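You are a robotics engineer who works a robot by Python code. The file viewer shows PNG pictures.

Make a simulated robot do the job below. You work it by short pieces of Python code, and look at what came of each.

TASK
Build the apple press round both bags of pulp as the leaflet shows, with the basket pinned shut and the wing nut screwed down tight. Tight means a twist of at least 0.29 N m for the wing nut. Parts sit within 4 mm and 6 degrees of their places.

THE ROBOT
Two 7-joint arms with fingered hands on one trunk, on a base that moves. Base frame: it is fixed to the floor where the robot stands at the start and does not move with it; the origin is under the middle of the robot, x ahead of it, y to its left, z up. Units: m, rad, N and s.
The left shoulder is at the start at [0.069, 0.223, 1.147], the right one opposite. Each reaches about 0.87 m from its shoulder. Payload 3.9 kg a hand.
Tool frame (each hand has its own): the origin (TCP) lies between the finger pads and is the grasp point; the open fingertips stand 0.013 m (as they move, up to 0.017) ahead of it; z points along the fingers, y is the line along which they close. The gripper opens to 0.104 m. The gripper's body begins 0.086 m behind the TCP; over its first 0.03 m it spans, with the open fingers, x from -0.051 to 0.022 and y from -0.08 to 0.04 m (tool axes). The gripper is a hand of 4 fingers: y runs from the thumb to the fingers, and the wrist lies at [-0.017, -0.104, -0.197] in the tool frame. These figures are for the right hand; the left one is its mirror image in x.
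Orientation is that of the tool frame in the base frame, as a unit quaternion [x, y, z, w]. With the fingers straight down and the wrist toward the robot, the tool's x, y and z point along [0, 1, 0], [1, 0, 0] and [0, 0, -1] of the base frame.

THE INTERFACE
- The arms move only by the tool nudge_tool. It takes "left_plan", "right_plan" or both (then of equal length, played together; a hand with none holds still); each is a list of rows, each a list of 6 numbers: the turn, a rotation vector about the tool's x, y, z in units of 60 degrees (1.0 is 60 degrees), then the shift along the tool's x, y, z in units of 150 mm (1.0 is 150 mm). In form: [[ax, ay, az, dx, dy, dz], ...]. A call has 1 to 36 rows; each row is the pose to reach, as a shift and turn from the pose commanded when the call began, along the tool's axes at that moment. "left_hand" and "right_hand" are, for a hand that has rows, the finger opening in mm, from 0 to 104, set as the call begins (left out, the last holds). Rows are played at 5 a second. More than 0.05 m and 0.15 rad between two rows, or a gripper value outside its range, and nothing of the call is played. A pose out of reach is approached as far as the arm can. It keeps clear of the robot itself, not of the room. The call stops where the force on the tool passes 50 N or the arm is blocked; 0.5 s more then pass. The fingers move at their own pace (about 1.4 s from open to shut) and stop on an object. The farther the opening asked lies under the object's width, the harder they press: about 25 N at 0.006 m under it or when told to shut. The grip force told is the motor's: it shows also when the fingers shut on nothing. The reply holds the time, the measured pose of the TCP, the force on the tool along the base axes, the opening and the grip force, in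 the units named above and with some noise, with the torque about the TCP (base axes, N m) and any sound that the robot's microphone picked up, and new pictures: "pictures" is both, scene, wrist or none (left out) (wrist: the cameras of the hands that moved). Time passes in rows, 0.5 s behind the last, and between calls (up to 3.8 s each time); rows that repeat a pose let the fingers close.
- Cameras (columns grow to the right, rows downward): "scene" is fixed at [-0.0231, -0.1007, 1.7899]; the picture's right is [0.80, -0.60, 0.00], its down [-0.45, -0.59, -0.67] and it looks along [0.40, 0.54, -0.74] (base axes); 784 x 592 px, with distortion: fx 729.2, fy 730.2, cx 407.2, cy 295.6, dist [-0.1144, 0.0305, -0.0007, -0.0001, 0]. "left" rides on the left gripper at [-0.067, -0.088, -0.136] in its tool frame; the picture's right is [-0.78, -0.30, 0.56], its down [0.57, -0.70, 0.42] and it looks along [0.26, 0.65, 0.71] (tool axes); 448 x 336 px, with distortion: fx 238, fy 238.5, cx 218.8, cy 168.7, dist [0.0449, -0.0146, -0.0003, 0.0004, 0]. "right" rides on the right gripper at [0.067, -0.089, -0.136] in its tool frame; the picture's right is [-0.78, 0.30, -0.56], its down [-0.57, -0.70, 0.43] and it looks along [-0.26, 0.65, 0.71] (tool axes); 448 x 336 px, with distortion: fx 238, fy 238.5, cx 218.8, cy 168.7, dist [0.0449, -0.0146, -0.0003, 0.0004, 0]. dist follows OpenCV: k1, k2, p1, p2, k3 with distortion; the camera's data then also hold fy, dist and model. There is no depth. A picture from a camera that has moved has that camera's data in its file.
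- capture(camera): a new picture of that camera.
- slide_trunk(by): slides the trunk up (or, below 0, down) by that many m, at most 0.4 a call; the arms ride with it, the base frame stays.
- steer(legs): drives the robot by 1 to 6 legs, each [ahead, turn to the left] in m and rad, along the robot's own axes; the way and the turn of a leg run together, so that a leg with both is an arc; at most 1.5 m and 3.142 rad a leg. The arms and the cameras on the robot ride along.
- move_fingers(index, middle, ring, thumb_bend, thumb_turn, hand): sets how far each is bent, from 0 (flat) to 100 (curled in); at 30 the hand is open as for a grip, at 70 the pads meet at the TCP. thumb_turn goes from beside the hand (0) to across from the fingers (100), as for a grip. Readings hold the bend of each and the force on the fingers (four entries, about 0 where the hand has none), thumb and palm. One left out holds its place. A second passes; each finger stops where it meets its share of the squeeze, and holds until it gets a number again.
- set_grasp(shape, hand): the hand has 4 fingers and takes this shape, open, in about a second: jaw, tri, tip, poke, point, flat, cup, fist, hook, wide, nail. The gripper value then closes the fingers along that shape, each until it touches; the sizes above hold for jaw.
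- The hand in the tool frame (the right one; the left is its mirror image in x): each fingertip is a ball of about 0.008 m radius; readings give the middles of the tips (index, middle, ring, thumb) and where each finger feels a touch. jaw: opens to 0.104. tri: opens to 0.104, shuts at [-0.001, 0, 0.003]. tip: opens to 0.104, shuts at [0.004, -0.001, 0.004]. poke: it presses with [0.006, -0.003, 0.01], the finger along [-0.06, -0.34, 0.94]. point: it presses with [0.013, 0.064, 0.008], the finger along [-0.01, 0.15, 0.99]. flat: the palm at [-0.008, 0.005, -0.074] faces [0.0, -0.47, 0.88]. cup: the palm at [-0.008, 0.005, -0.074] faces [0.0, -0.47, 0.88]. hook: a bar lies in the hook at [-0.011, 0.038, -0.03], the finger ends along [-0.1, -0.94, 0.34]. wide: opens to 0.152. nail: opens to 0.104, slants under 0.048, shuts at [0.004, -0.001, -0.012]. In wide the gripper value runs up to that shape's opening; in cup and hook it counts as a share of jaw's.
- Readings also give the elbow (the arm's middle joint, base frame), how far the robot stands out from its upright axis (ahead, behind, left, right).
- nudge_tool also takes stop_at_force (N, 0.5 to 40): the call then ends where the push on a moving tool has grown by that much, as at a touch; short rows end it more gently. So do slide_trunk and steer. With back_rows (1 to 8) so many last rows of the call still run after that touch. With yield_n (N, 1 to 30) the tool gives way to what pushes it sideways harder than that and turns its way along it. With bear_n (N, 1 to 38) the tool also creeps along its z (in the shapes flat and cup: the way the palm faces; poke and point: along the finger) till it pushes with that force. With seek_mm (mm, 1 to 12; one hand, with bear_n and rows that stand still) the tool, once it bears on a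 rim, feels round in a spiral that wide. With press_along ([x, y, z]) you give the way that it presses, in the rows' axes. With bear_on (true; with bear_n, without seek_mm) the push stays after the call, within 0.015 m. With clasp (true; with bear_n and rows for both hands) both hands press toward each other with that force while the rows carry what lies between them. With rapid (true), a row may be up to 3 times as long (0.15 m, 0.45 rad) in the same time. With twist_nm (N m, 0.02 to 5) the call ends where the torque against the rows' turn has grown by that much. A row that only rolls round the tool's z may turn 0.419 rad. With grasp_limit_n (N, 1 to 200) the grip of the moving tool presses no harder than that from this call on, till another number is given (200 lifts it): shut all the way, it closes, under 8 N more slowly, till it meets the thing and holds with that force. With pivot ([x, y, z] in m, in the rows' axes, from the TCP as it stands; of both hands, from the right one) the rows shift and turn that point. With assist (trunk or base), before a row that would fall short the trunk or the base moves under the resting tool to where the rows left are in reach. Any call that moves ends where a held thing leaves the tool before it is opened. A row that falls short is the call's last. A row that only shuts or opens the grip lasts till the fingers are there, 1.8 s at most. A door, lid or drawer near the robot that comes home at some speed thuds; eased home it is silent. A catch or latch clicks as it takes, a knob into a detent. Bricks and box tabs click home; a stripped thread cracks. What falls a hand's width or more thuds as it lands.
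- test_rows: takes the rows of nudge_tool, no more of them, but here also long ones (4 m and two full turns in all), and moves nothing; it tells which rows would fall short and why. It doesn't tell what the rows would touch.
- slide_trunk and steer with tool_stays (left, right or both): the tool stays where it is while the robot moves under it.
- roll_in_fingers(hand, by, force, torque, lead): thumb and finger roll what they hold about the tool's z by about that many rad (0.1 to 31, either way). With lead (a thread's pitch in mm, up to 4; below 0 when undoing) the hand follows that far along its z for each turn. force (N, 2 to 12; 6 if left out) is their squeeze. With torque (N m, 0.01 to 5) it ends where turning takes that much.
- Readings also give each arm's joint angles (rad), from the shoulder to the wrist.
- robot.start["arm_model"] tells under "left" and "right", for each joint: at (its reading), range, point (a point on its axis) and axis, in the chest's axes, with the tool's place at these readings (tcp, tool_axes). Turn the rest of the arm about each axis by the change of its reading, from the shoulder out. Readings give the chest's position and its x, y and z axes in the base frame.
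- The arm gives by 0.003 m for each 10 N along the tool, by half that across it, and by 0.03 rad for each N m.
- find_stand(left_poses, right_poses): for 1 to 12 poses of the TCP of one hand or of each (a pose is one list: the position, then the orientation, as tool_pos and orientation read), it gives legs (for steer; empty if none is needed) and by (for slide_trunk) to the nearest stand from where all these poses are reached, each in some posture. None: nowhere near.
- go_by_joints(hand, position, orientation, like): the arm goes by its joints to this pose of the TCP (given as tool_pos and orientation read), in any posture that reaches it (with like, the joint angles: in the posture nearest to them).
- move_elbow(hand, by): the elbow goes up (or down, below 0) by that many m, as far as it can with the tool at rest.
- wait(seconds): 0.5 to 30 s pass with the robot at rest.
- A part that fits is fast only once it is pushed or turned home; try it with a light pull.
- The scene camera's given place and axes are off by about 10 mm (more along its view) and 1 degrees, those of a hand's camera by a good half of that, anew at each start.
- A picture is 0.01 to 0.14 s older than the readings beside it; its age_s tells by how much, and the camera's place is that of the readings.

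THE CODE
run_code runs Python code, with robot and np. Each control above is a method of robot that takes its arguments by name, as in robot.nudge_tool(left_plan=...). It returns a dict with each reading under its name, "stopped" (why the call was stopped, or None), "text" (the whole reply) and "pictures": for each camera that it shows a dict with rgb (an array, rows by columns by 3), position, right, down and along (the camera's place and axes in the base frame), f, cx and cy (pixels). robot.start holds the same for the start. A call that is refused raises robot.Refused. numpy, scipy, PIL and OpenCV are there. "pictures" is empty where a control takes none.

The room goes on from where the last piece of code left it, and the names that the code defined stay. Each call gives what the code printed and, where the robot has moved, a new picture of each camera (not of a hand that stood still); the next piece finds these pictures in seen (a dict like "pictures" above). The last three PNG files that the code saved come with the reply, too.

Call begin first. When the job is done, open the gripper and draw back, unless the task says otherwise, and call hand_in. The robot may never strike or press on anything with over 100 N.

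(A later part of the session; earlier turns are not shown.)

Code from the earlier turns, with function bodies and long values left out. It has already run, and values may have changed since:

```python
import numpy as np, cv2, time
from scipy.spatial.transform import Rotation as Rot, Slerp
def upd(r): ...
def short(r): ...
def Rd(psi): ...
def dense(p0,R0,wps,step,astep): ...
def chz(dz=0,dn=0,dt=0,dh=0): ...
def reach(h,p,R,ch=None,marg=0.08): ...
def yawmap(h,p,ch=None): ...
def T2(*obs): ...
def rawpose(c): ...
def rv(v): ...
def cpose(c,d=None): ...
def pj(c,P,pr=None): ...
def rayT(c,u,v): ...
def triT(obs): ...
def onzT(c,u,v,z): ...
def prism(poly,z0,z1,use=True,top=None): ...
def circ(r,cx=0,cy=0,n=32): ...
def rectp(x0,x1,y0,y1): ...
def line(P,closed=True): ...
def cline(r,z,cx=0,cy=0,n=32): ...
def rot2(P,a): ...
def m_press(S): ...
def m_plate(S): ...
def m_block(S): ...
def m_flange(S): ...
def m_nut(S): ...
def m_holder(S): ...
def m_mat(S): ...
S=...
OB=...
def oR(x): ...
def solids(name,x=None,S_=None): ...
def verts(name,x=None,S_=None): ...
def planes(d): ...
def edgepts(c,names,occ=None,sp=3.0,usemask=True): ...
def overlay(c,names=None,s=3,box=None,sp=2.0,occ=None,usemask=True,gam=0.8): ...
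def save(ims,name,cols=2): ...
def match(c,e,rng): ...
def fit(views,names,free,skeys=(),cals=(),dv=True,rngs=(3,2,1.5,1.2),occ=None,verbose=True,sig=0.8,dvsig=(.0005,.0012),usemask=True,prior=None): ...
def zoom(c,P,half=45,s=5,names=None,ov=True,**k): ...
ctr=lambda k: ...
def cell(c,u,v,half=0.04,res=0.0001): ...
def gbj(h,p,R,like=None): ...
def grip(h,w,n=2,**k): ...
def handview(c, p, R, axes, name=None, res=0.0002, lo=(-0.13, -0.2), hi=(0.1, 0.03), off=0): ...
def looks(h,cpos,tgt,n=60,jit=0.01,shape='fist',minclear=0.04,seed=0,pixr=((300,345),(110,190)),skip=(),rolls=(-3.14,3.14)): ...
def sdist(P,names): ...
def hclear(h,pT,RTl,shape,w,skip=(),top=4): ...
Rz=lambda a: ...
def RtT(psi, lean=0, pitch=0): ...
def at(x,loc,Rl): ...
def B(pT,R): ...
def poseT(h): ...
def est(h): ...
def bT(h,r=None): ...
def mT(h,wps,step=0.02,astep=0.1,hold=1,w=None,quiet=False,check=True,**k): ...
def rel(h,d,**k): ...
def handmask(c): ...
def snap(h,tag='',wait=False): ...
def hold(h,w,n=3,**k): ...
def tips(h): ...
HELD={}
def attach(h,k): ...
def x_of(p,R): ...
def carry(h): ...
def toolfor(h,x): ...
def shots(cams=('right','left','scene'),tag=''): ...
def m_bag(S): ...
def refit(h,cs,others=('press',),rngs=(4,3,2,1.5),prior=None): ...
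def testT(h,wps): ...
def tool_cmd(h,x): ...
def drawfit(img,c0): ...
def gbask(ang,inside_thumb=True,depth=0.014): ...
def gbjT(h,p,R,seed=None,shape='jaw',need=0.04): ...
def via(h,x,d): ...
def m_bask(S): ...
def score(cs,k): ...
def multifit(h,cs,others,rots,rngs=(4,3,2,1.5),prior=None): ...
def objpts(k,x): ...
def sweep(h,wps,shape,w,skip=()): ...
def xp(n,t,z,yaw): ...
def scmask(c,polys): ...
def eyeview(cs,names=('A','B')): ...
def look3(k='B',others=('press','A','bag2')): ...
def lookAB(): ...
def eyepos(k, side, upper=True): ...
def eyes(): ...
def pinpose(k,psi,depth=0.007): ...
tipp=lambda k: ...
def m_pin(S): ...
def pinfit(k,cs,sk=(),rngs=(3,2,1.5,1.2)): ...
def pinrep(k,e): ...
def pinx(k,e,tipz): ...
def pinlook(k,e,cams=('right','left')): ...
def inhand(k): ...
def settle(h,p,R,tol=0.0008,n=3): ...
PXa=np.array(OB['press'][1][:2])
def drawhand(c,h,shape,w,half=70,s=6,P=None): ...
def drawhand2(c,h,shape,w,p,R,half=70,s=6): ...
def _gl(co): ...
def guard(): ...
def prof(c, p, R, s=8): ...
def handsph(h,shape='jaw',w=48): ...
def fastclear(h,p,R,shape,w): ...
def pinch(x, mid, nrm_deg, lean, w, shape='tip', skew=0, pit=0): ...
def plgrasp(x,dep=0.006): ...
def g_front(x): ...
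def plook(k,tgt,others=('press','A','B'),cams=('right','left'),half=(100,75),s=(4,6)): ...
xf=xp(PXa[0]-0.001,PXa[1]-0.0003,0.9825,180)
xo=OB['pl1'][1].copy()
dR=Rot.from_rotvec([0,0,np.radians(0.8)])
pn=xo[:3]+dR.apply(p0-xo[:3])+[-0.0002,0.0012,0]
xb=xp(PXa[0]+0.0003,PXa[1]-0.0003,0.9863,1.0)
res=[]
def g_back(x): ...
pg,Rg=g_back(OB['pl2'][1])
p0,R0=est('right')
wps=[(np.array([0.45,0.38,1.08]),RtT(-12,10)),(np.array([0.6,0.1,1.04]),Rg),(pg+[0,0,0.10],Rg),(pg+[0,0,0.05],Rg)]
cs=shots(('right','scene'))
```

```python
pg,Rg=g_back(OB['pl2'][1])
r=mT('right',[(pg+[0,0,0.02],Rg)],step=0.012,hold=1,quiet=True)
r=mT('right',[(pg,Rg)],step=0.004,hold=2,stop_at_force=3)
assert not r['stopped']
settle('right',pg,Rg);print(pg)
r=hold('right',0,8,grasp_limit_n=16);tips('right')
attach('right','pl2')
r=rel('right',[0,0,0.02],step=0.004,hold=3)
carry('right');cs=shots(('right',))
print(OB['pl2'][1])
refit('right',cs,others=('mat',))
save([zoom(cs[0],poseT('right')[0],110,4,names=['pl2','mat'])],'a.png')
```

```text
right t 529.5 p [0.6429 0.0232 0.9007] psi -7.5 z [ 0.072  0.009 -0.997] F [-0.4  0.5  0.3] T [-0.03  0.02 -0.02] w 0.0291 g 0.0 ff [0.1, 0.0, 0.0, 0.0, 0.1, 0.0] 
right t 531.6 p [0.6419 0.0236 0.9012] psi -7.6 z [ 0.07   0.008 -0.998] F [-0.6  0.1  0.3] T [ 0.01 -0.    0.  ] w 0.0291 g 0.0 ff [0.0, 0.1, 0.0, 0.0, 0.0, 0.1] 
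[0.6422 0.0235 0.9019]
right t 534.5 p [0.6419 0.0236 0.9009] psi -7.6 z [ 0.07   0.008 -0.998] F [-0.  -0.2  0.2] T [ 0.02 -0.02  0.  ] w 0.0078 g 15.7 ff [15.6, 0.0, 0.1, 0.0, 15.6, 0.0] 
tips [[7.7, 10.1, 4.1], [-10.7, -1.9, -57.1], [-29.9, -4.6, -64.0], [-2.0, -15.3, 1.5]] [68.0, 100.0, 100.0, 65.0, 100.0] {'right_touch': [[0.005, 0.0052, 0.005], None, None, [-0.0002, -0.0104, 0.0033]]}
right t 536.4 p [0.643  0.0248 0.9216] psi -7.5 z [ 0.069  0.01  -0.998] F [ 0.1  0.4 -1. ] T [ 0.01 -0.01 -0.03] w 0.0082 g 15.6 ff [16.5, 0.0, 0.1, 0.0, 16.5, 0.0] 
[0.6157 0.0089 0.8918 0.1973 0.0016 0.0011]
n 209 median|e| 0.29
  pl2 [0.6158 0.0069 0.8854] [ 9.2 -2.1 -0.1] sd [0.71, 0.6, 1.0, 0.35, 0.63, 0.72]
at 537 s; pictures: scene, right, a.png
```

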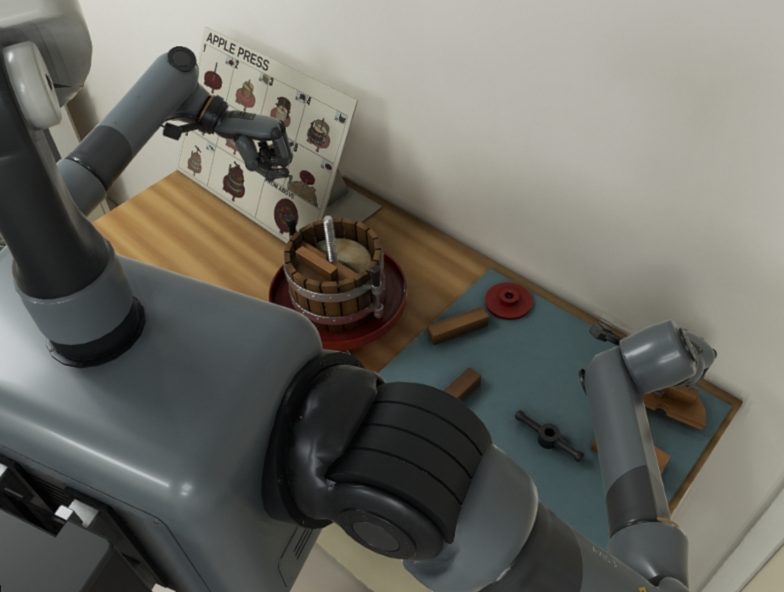

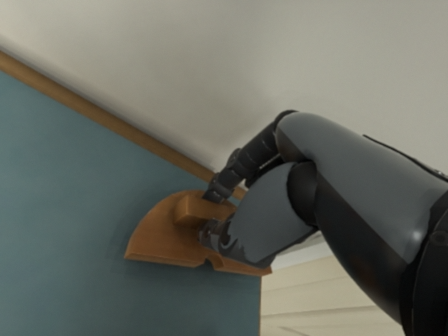

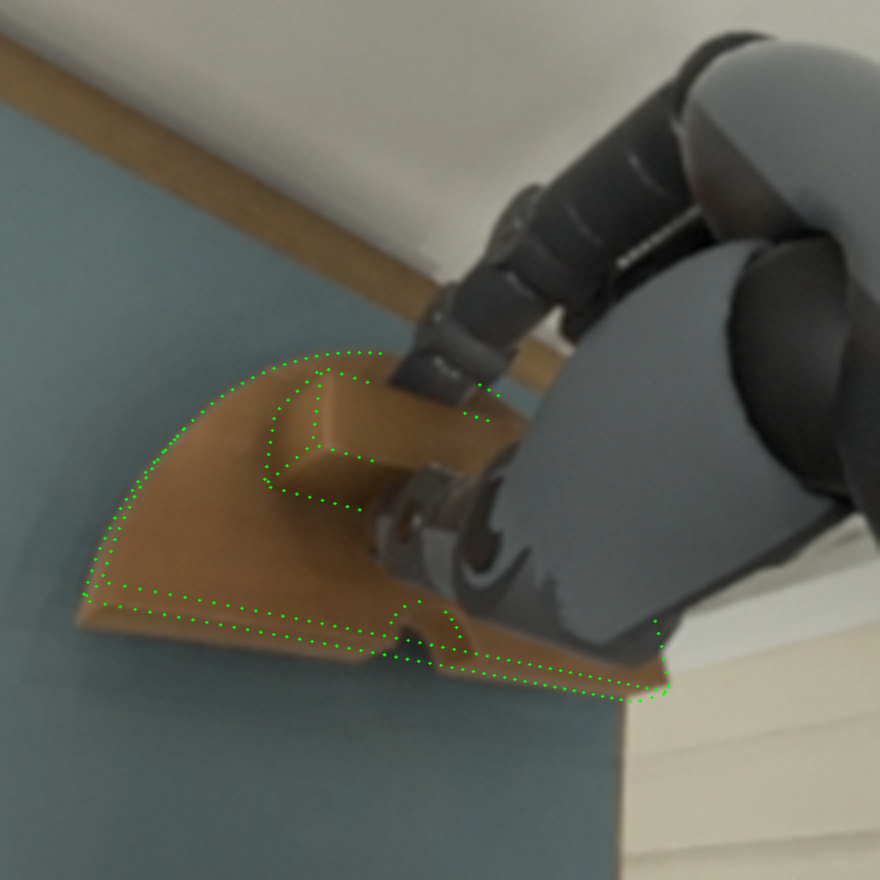

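```python
OB['pl2'][1][:]=[0.6157,0.0089,0.8918,0.1973,0.0016,0.0011]
multifit('right',cs,('mat',),[(a_,b_,c_) for a_ in(-5,0,5) for b_ in (-8,0,8) for c_ in(-6,0)],rngs=(5,4,3,2,1.5))
save([zoom(cs[0],poseT('right')[0],110,4,names=['pl2','mat'])],'a.png')
```

```text
score 0.44 pl2 [0.612  0.0086 0.8915] [12.4  1.3  2.3]
at 537 s; pictures: a.png
```

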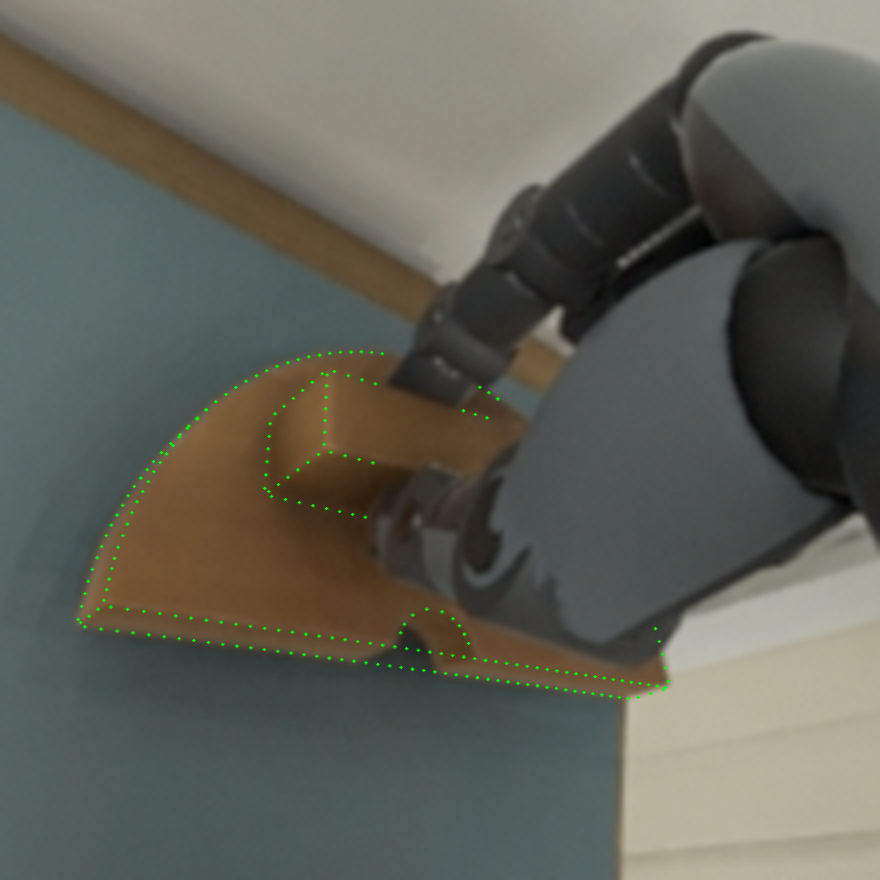

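```python
x0=OB['pl2'][1].copy()
wps=[toolfor('right',xp(x0[0]-0.005,x0[1],0.96,12)),toolfor('right',xp(0.58,0.15,1.04,8)),toolfor('right',xp(0.53,0.38,1.05,3)),toolfor('right',xp(0.51,PXa[1],1.048,1)),toolfor('right',xp(PXa[0]+0.018,PXa[1],1.03,1))]
d=sweep('right',wps,'tip',12);okk=testT('right',wps)
assert okk and d>0.006
r=mT('right',wps[:3],step=0.018,astep=0.08,hold=1)
if not r['stopped'] and not short(r):
    r=mT('right',wps[3:],step=0.01,astep=0.08,hold=2,stop_at_force=5)
    print(r['right_joint angles'])
cs=plook('pl2',xb,others=('press','A','B','pl1'))
```

```text
part (0.0147, 'press', [0.516, 0.535, 1.061]) hand (13.4, 'press', [4.0, -36.0, -45.0])
18 every row is in reach
right t 542.9 p [0.5597 0.3948 1.0797] psi -16.7 z [ 0.109 -0.04  -0.993] F [-0.7  0.7 -1.5] T [-0.02  0.    0.02] w 0.0087 g 16.2 ff [16.6, 0.0, 0.1, 0.1, 16.5, 0.0] 
right t 550.5 p [0.5144 0.5332 1.0598] psi -18.5 z [ 0.106 -0.036 -0.994] F [0.5 0.1 0.6] T [ 0.02 -0.    0.02] w 0.0087 g 16.4 ff [16.7, 0.0, 0.0, 0.1, 16.7, 0.0] 
[1.018, -0.024, -1.093, 1.237, 0.157, -1.876, 1.803]
n 2557 median|e| 0.34
  pl2 [0.4829 0.5234 1.0285] [ 1.7 -0.1 -1.1] sd [0.19, 0.2, 0.31, 0.18, 0.25, 0.47]
err mm [17.5 -1.2 42.2] yaw 0.7 tilt [-0.1 -1.1]
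at 551 s; pictures: scene, right, a.png
```

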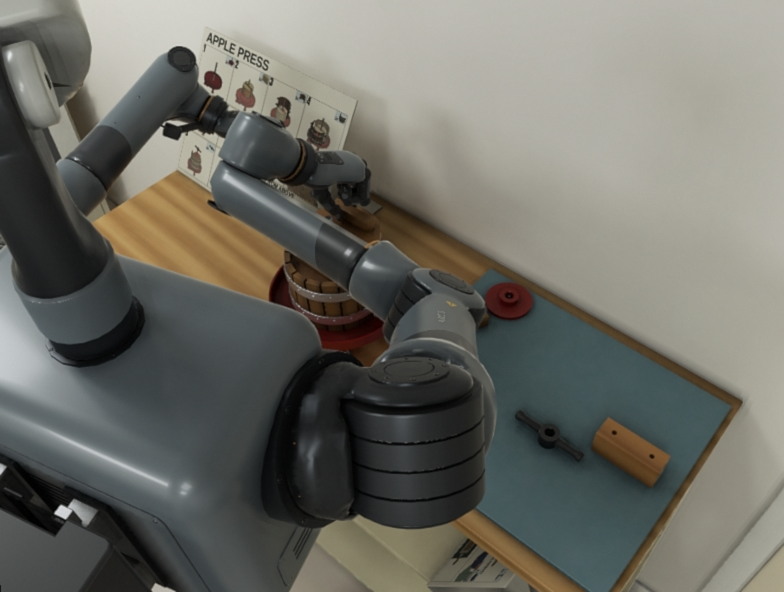

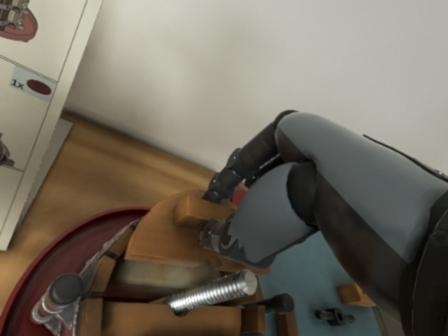

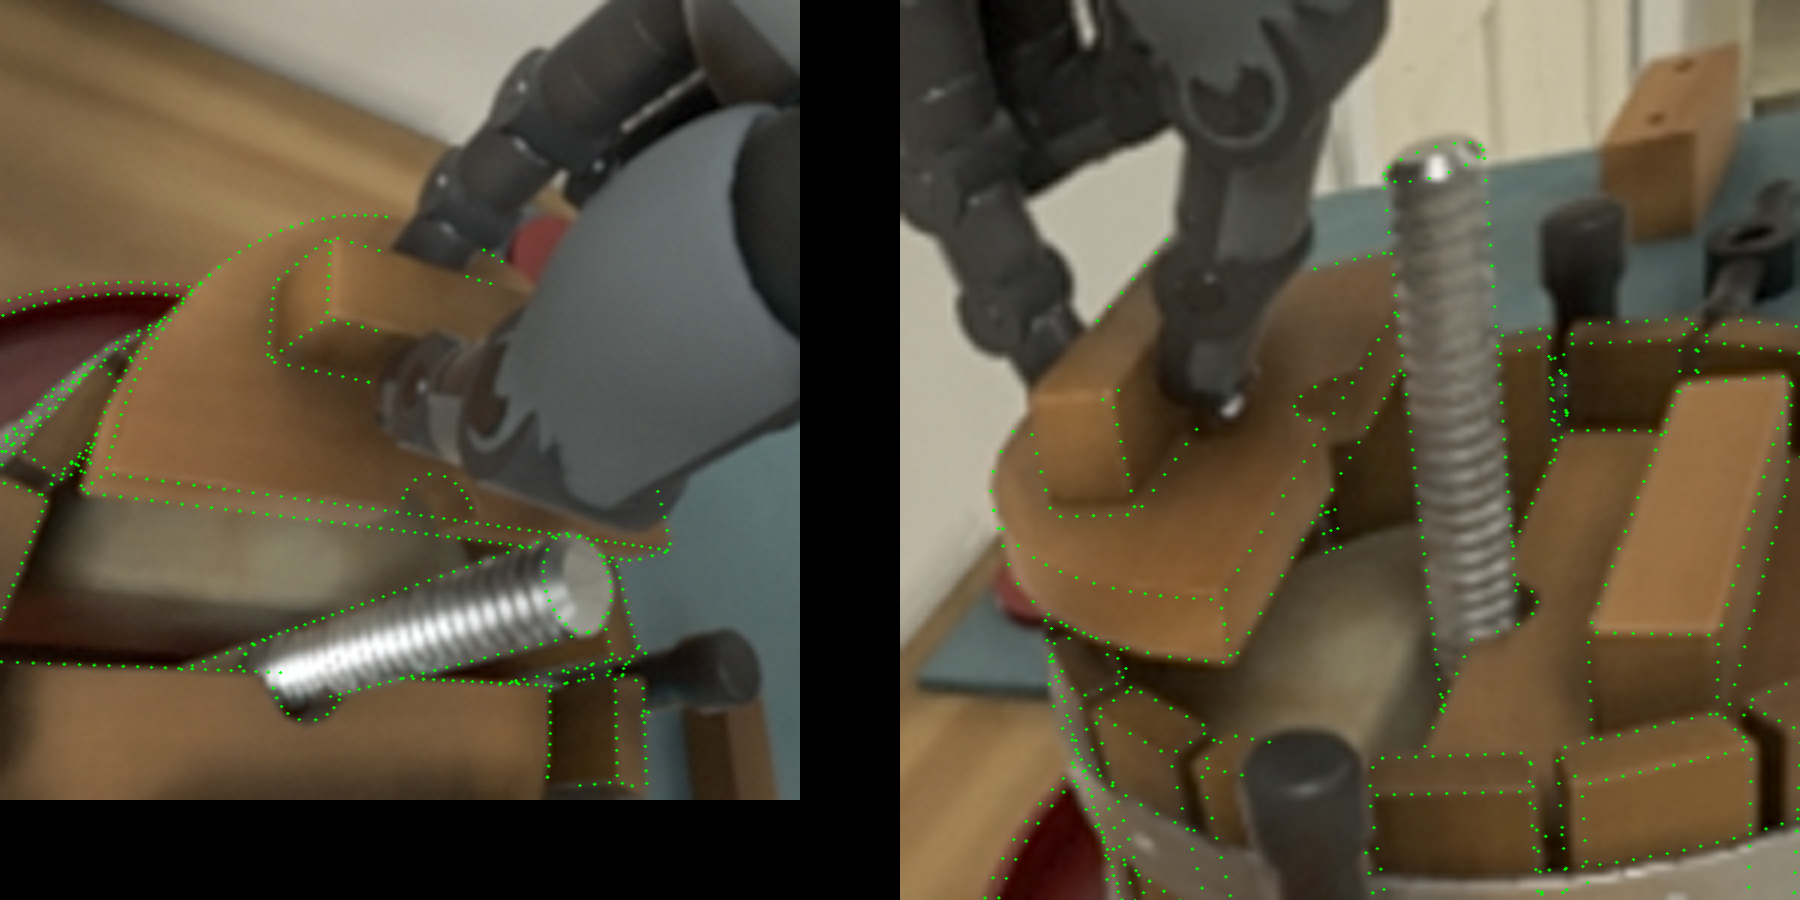

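```python
print([fastclear('right',*toolfor('right',xb),'tip',w) for w in (8,12,19)])
r=mT('right',[via('right',xb,[0.010,0,0.038]),via('right',xb,[0.0003,0,0.034])],step=0.002,astep=0.02,hold=3,stop_at_force=2.5)
cs=plook('pl2',xb,others=('press','A','B','pl1'))
print([fastclear('right',*toolfor('right',xb),'tip',w) for w in (8,12,19)])
```

```text
[(4.4, 'sp', [1.0, -24.0, -16.0]), (3.8, 'wall', [10.0, 20.0, -3.0]), (1.8, 'wall', [9.0, 22.0, -1.0])]
right t 554.0 p [0.4973 0.5368 1.0521] psi -19.5 z [ 0.086 -0.034 -0.996] F [-0.7  0.4 -1.1] T [ 0.   -0.03  0.02] w 0.0087 g 15.8 ff [16.7, 0.1, 0.1, 0.0, 16.7, 0.0] 
n 2689 median|e| 0.33
  pl2 [0.4658 0.5266 1.0204] [0.6 0.4 0.3] sd [0.16, 0.18, 0.31, 0.15, 0.27, 0.41]
err mm [ 0.4  2.1 34.1] yaw -0.4 tilt [0.4 0.3]
[(2.4, 'sp', [-30.0, -6.0, -54.0]), (2.4, 'sp', [-30.0, -6.0, -54.0]), (2.4, 'sp', [-30.0, -6.0, -54.0])]
at 555 s; pictures: scene, right, a.png
```

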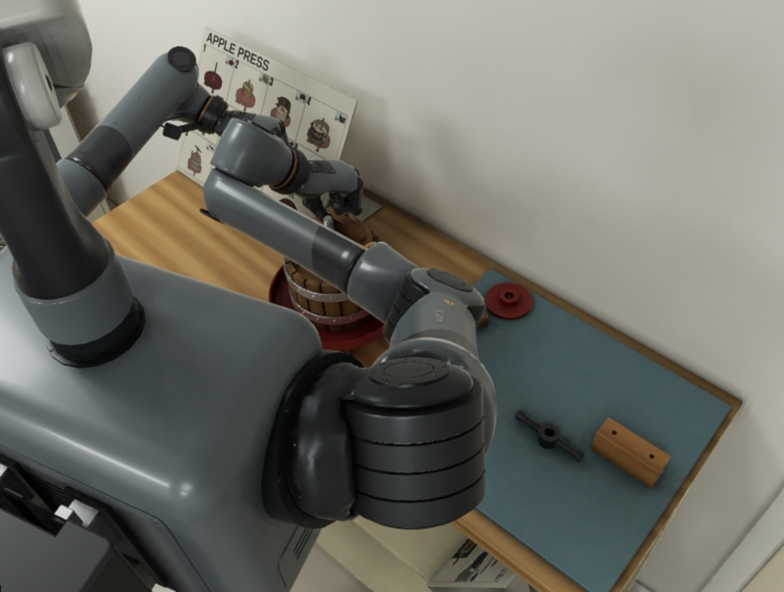

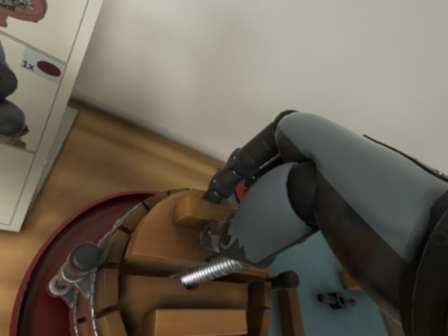

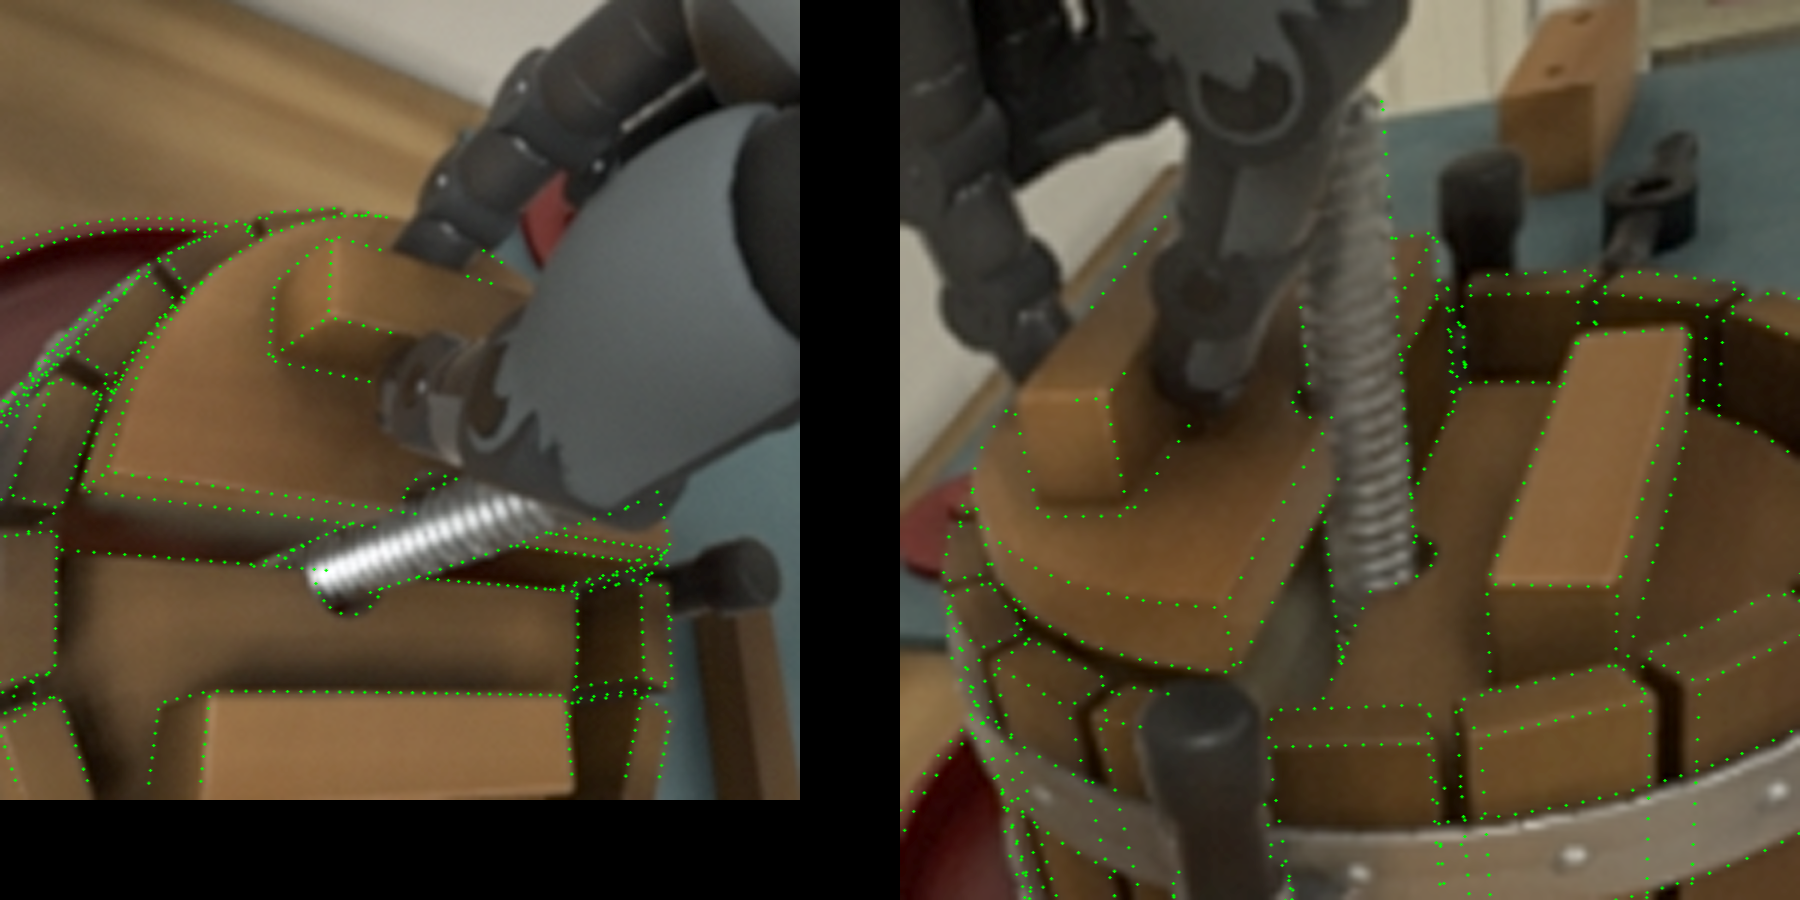

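```python
r=mT('right',[via('right',xb,[0,0,0.033])],step=0.001,astep=0.02,hold=3,stop_at_force=2.5)
cs=plook('pl2',xb,others=('press','A','B','pl1'))
if np.abs(OB['pl2'][1][:2]-xb[:2]).max()<0.0013:
    r=mT('right',[via('right',xb,[0,0,0.031]),via('right',xb,[0,0,0.017])],step=0.002,astep=0.02,hold=3,stop_at_force=2.5)
    cs=plook('pl2',xb,others=('press','A','B','pl1'))
```

```text
right t 556.0 p [0.498  0.5342 1.0489] psi -19.1 z [ 0.091 -0.04  -0.995] F [ 0.1  0.2 -0.7] T [-0.01  0.01  0.04] w 0.0087 g 15.8 ff [16.7, 0.0, 0.0, 0.0, 16.6, 0.0] 
n 2711 median|e| 0.32
  pl2 [0.4651 0.5244 1.0189] [1.1 0.1 0.1] sd [0.16, 0.18, 0.31, 0.15, 0.26, 0.44]
err mm [-0.2 -0.2 32.6] yaw 0.1 tilt [0.1 0.1]
right t 559.0 p [0.4992 0.5331 1.0342] psi -19.1 z [ 0.091 -0.04  -0.995] F [-0.2 -0.5 -0.5] T [ 0.02 -0.05  0.  ] w 0.0087 g 15.8 ff [16.7, 0.1, 0.1, 0.0, 16.7, 0.0] 
n 2757 median|e| 0.31
  pl2 [0.4664 0.5236 1.0034] [ 1.2  0.6 -0. ] sd [0.18, 0.19, 0.34, 0.14, 0.26, 0.43]
err mm [ 1.  -1.  17.1] yaw 0.2 tilt [ 0.6 -0. ]
at 560 s; pictures: scene, right, a.png
```

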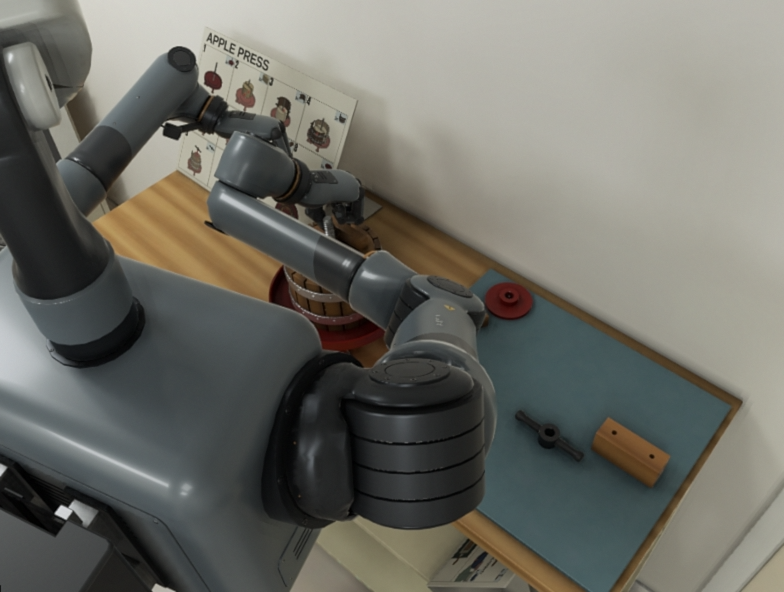

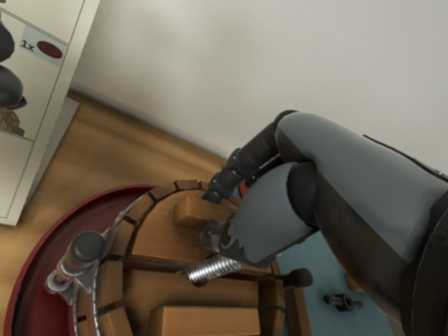

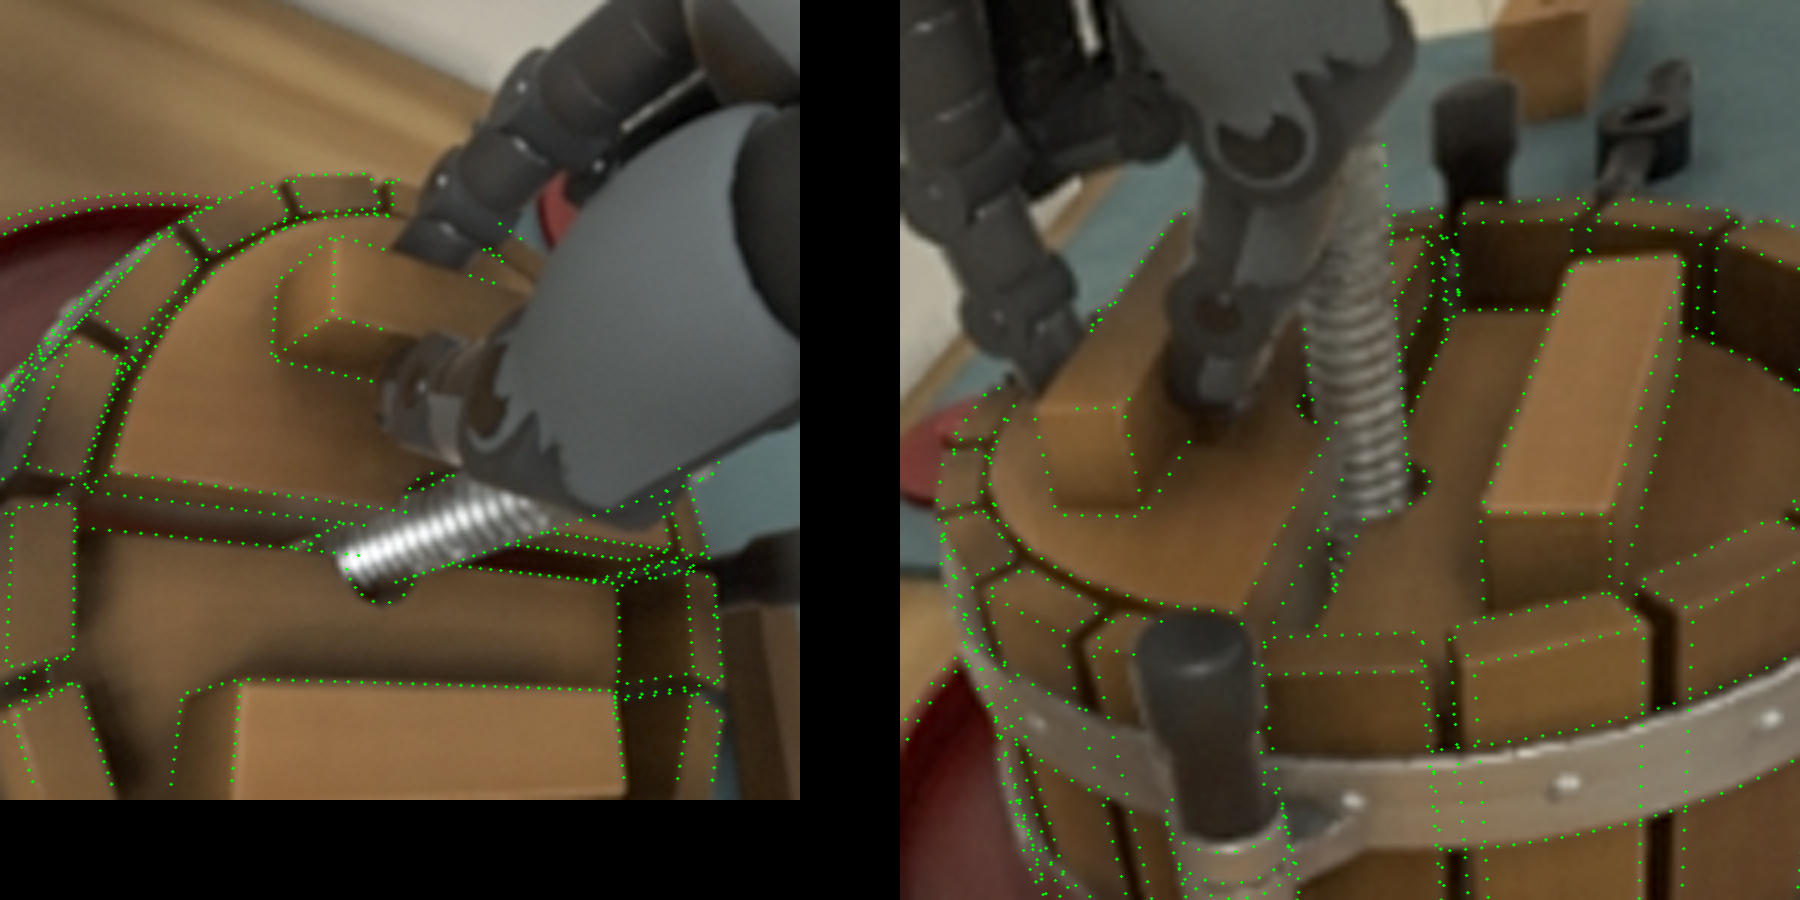

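```python
r=mT('right',[via('right',xb,[0,0,0.014]),via('right',xb,[0,0,0.004])],step=0.002,astep=0.02,hold=1,stop_at_force=2)
if not r['stopped']:
    r=rel('right',[0,0,-0.007],step=0.001,hold=2,stop_at_force=2)
tips('right')
cs=plook('pl2',xb,others=('press','A','B','pl1'))
```

```text
right t 561.5 p [0.4972 0.5359 1.0214] psi -18.9 z [ 0.09  -0.054 -0.994] F [-0.1 -0.6 -0.4] T [0. 0. 0.] w 0.0087 g 16.3 ff [16.8, 0.1, 0.0, 0.0, 16.6, 0.1] 
right t 563.3 p [0.4964 0.5354 1.016 ] psi -18.9 z [ 0.09  -0.054 -0.994] F [ 0.2 -0.8 -0.5] T [-0.02  0.02  0.  ] w 0.0088 g 16.2 ff [17.0, 0.0, 0.0, 0.0, 16.7, 0.1] STOP: stopped in row 7 (right hand): the force on the tool changed by as much as was asked; the commanded pose now lies on the row's line, as far along as the tool got
    ["stopped in row 7 (right hand): the force on the tool changed by as much as was asked; the commanded pose now lies on the row's line, as far along as the tool got"]
tips [[8.4, 10.1, 3.9], [-10.7, -1.9, -57.1], [-29.9, -4.6, -64.0], [0.7, -14.4, 1.8]] [68.0, 100.0, 100.0, 64.0, 100.0] {'right_touch': [[0.0062, 0.0057, 0.0044], None, None, [0.0018, -0.009, 0.0031]]}
n 2763 median|e| 0.31
  pl2 [0.4654 0.5244 0.9858] [ 1.2 -0.9 -0.2] sd [0.18, 0.26, 0.38, 0.16, 0.32, 0.43]
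err mm [ 0.1 -0.1 -0.5] yaw 0.2 tilt [-0.9 -0.2]
at 564 s; pictures: scene, right, a.png
```

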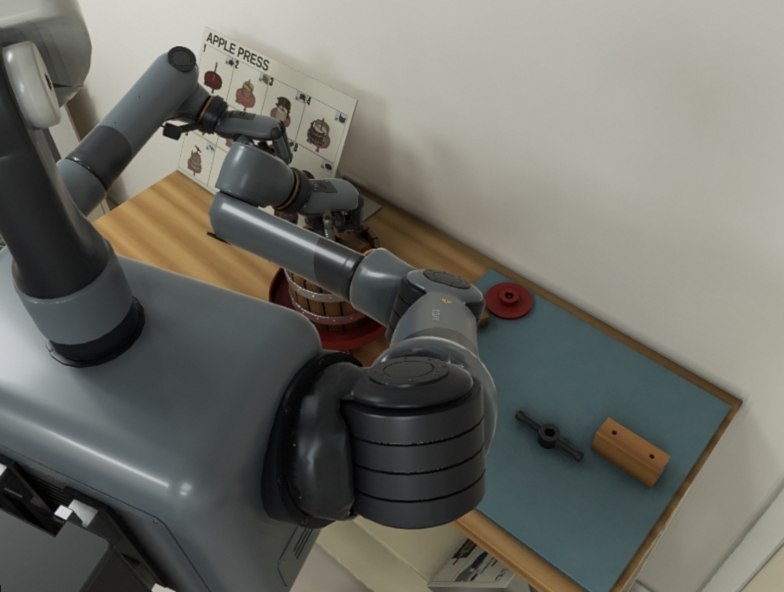

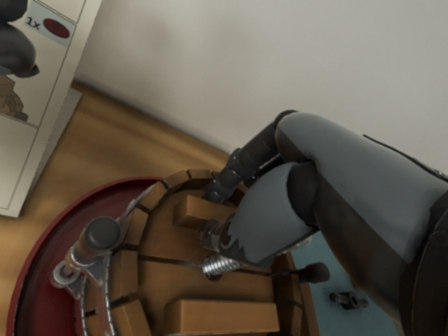

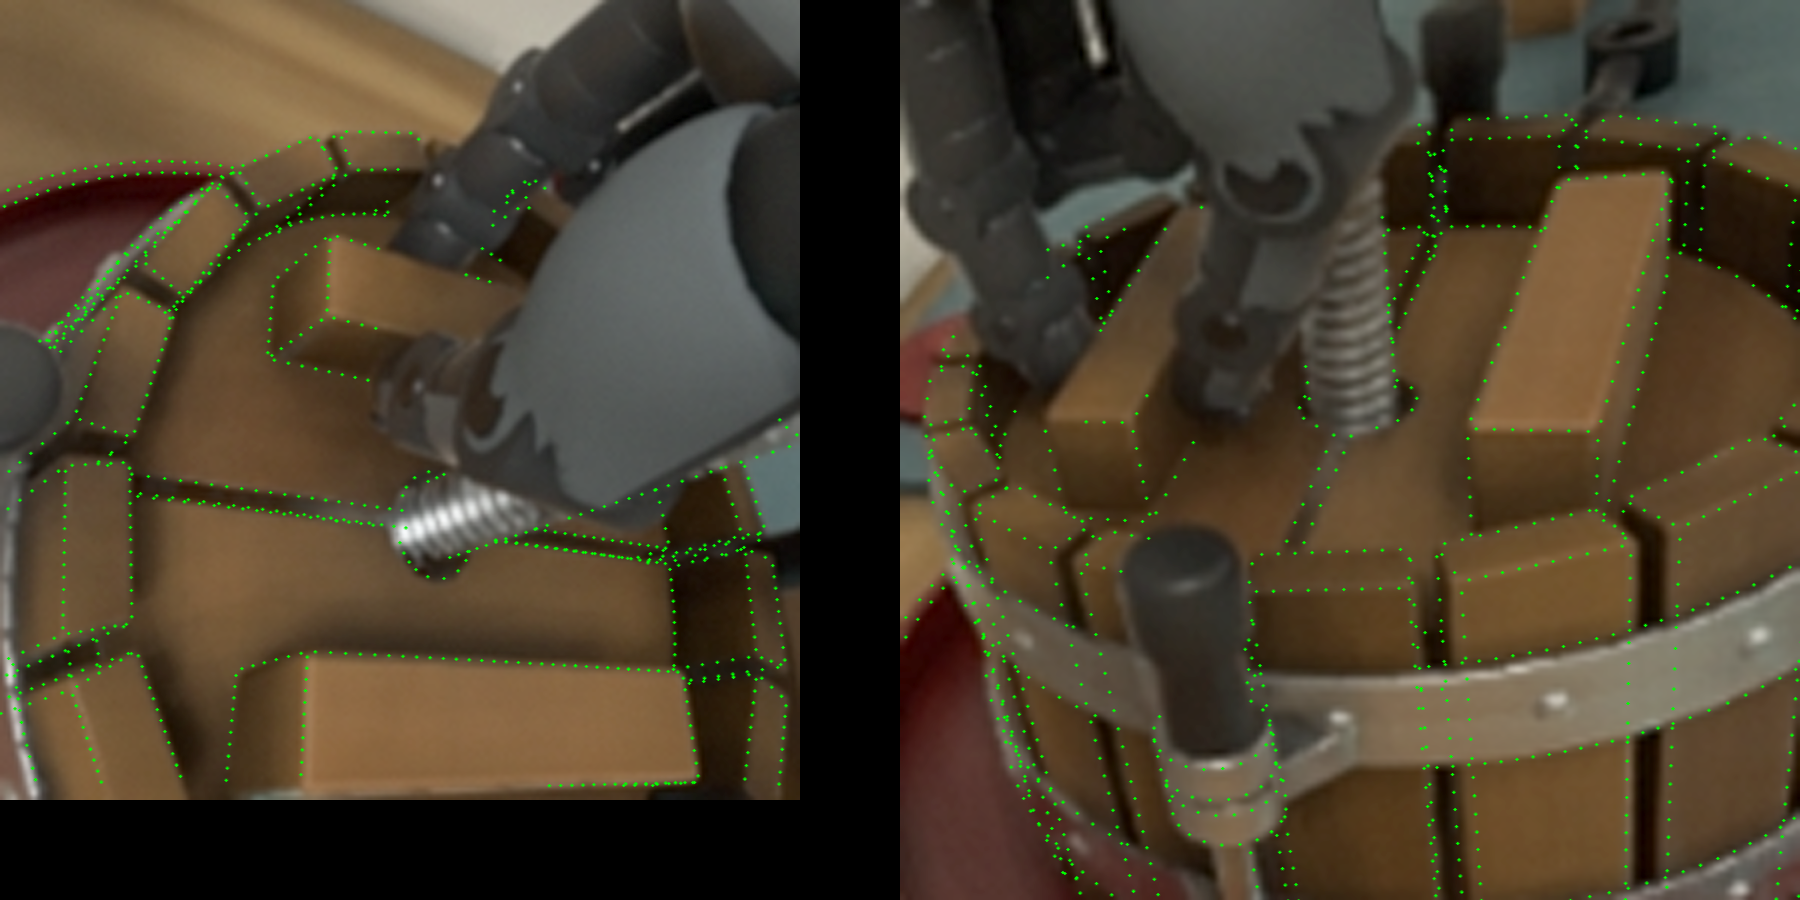

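```python
r=hold('right',0,3,grasp_limit_n=5);tips('right')
cs=plook('pl2',xb,others=('press','A','B','pl1'))
```

```text
right t 564.9 p [0.4959 0.5353 1.017 ] psi -18.9 z [ 0.089 -0.053 -0.995] F [0.4 0.  0.9] T [0.01 0.02 0.02] w 0.01 g 5.2 ff [7.0, 0.0, 0.0, 0.1, 6.7, 0.0] 
tips [[8.4, 10.1, 3.9], [-10.7, -1.9, -57.1], [-29.9, -4.6, -64.0], [1.3, -16.2, 2.8]] [67.0, 100.0, 100.0, 64.0, 100.0] {'right_touch': [[0.006, 0.0052, 0.0035], None, None, [0.0033, -0.0095, 0.0033]]}
n 2775 median|e| 0.35
  pl2 [0.4667 0.5239 0.9835] [ 1.9 -0.   0.1] sd [0.23, 0.31, 0.47, 0.22, 0.4, 0.45]
err mm [ 1.3 -0.6 -2.8] yaw 0.9 tilt [-0.   0.1]
at 565 s; pictures: scene, a.png
```

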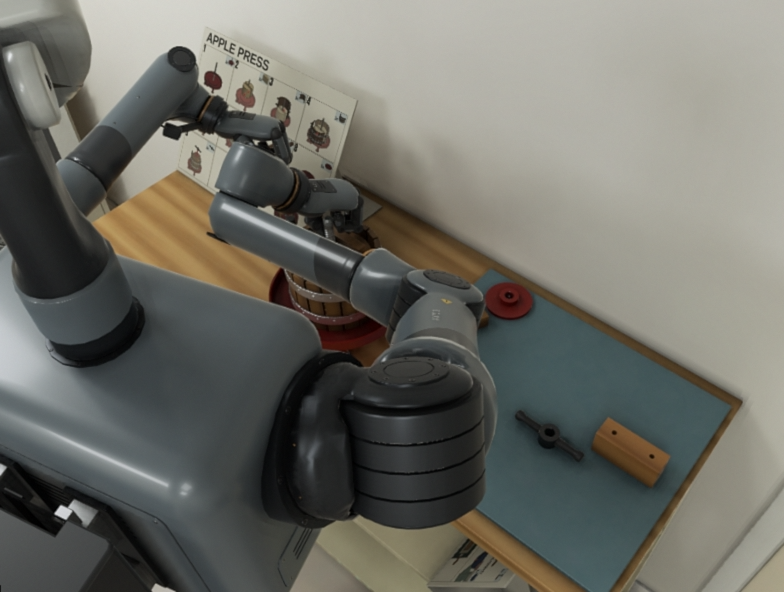

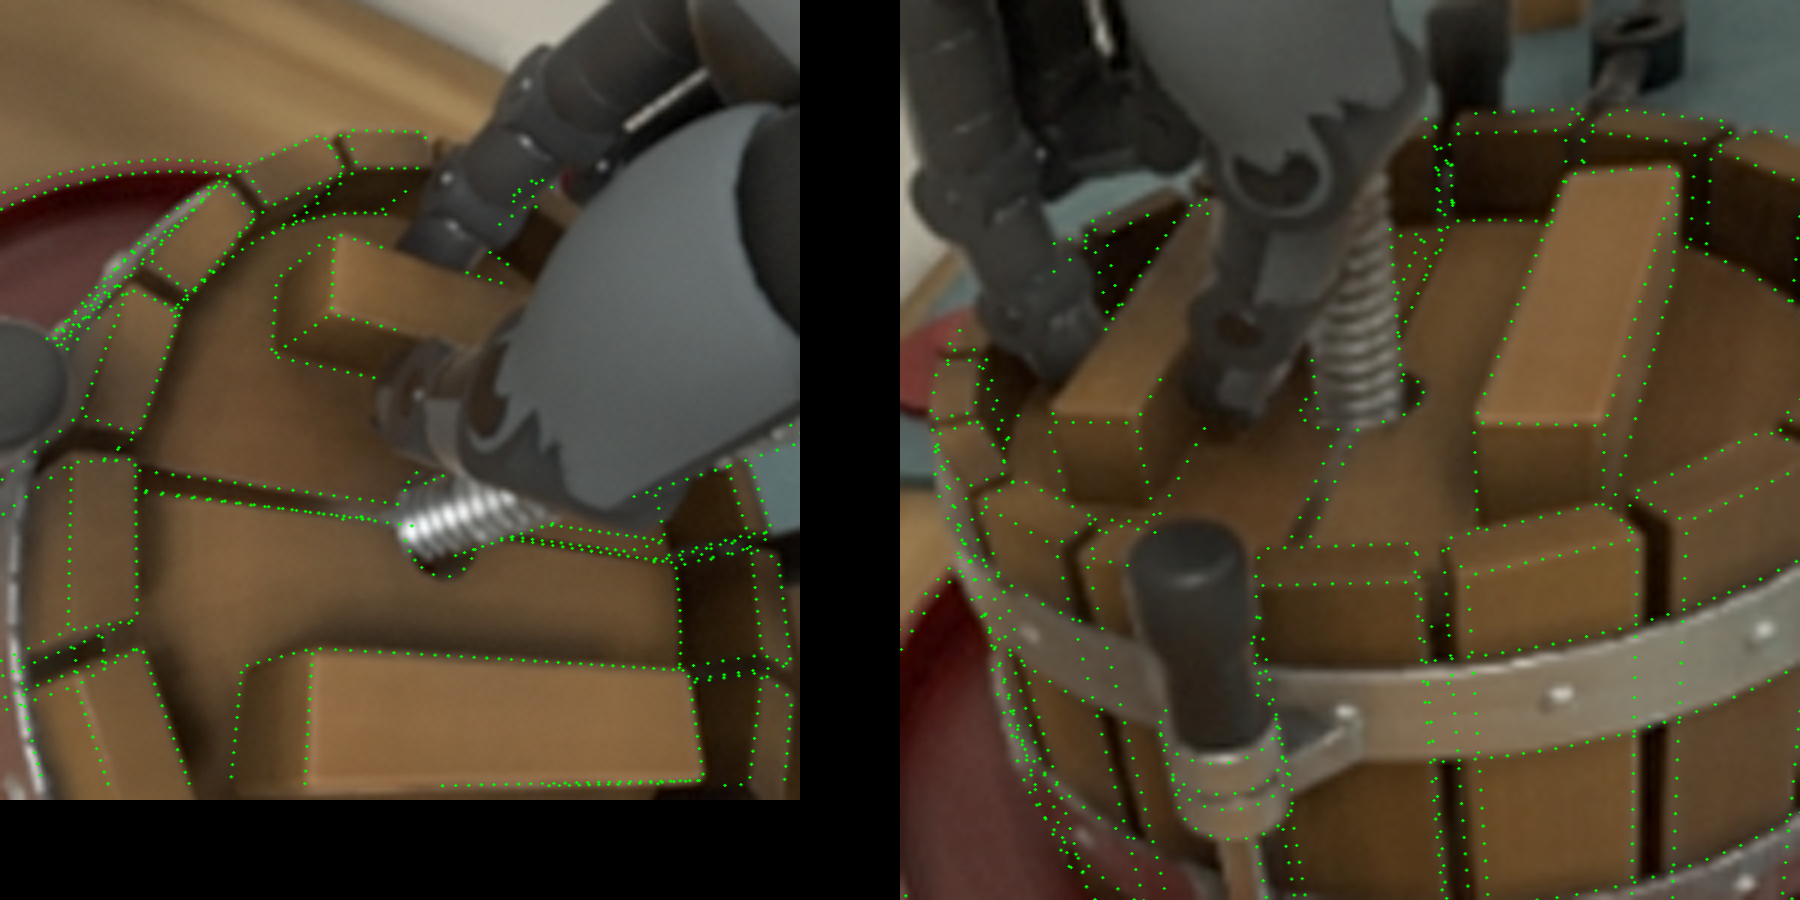

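```python
r=hold('right',22,4);HELD.pop('right',None);tips('right')
OB['pl2'][1][2]=0.986
p0,R0=est('right')
wps=[(p0+[-0.0005,0,0.004],R0),(p0+[-0.0005,0.0005,0.013],R0),(p0+[0.008,0.003,0.028],R0),(p0+[0.03,0.0,0.05],R0)]
print([hclear('right',p,R,'tip',22,top=1)[0][:2] for p,R in dense(p0,R0,wps,0.006,0.06)])
r=mT('right',wps,step=0.003,hold=2,stop_at_force=3)
wps=[(p0+[0.04,-0.03,0.06],R0),(np.array([0.52,0.42,1.08]),RtT(0,5))]
p0,R0=est('right');print(min(hclear('right',p,R,'tip',22,top=1)[0][:2] for p,R in dense(p0,R0,wps,0.006,0.06)))
if not r['stopped']: r=mT('right',wps,step=0.01,hold=2,stop_at_force=4)
cs=shots(('right','left'))
fit(cs,['pl1','pl2','press','A','B'],{'pl1':range(6),'pl2':range(6)},rngs=(3,2,1.5),prior=[.003,.003,.003,.05,.05,.05])
save([zoom(c,OB['pl1'][1][:3],hh,ss,names=['pl1','pl2','press']) for c,hh,ss in zip(cs,(100,75),(4,6))],'a.png',2)
```

```text
right t 567.1 p [0.4963 0.5357 1.0168] psi -18.9 z [ 0.091 -0.052 -0.994] F [-1.3  0.4 -0.2] T [-0.02  0.   -0.03] w 0.0196 g 0.2 ff [0.0, 0.0, 0.1, 0.0, 0.0, 0.0] 
tips [[8.2, 17.8, 4.8], [-11.6, -2.9, -45.6], [-30.5, -6.9, -54.4], [0.3, -20.3, 2.7]] [62.0, 93.0, 95.0, 62.0, 100.0] {}
[(1.3, 'A'), (1.2, 'press'), (1.0, 'press'), (2.2, 'press'), (5.1, 'press'), (8.0, 'press'), (11.3, 'press'), (13.8, 'press'), (15.2, 'press'), (16.5, 'press'), (18.1, 'press'), (20.0, 'press')]
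right t 572.3 p [0.5261 0.5352 1.0664] psi -18.9 z [ 0.088 -0.051 -0.995] F [-1.1 -0.5  0.8] T [-0.03 -0.    0.02] w 0.0196 g 0.1 ff [0.0, 0.1, 0.0, 0.0, 0.0, 0.0] 
(16.3, 'press')
right t 577.7 p [0.5219 0.4198 1.0815] psi -0.3 z [ 0.008  0.086 -0.996] F [-0.2  0.1 -0.3] T [ 0.02 -0.    0.01] w 0.0196 g 0.0 ff [0.0, 0.1, 0.0, 0.0, 0.0, 0.1] 
n 2662 median|e| 0.31
  pl1 [0.4629 0.5253 0.9858] [-179.3   -0.3    0.3] sd [0.12, 0.15, 0.22, 0.14, 0.22, 0.22]
  pl2 [0.4643 0.5263 0.9863] [-0.5  0.3 -0. ] sd [0.13, 0.13, 0.25, 0.16, 0.33, 0.22]
at 578 s; pictures: scene, right, a.png
```

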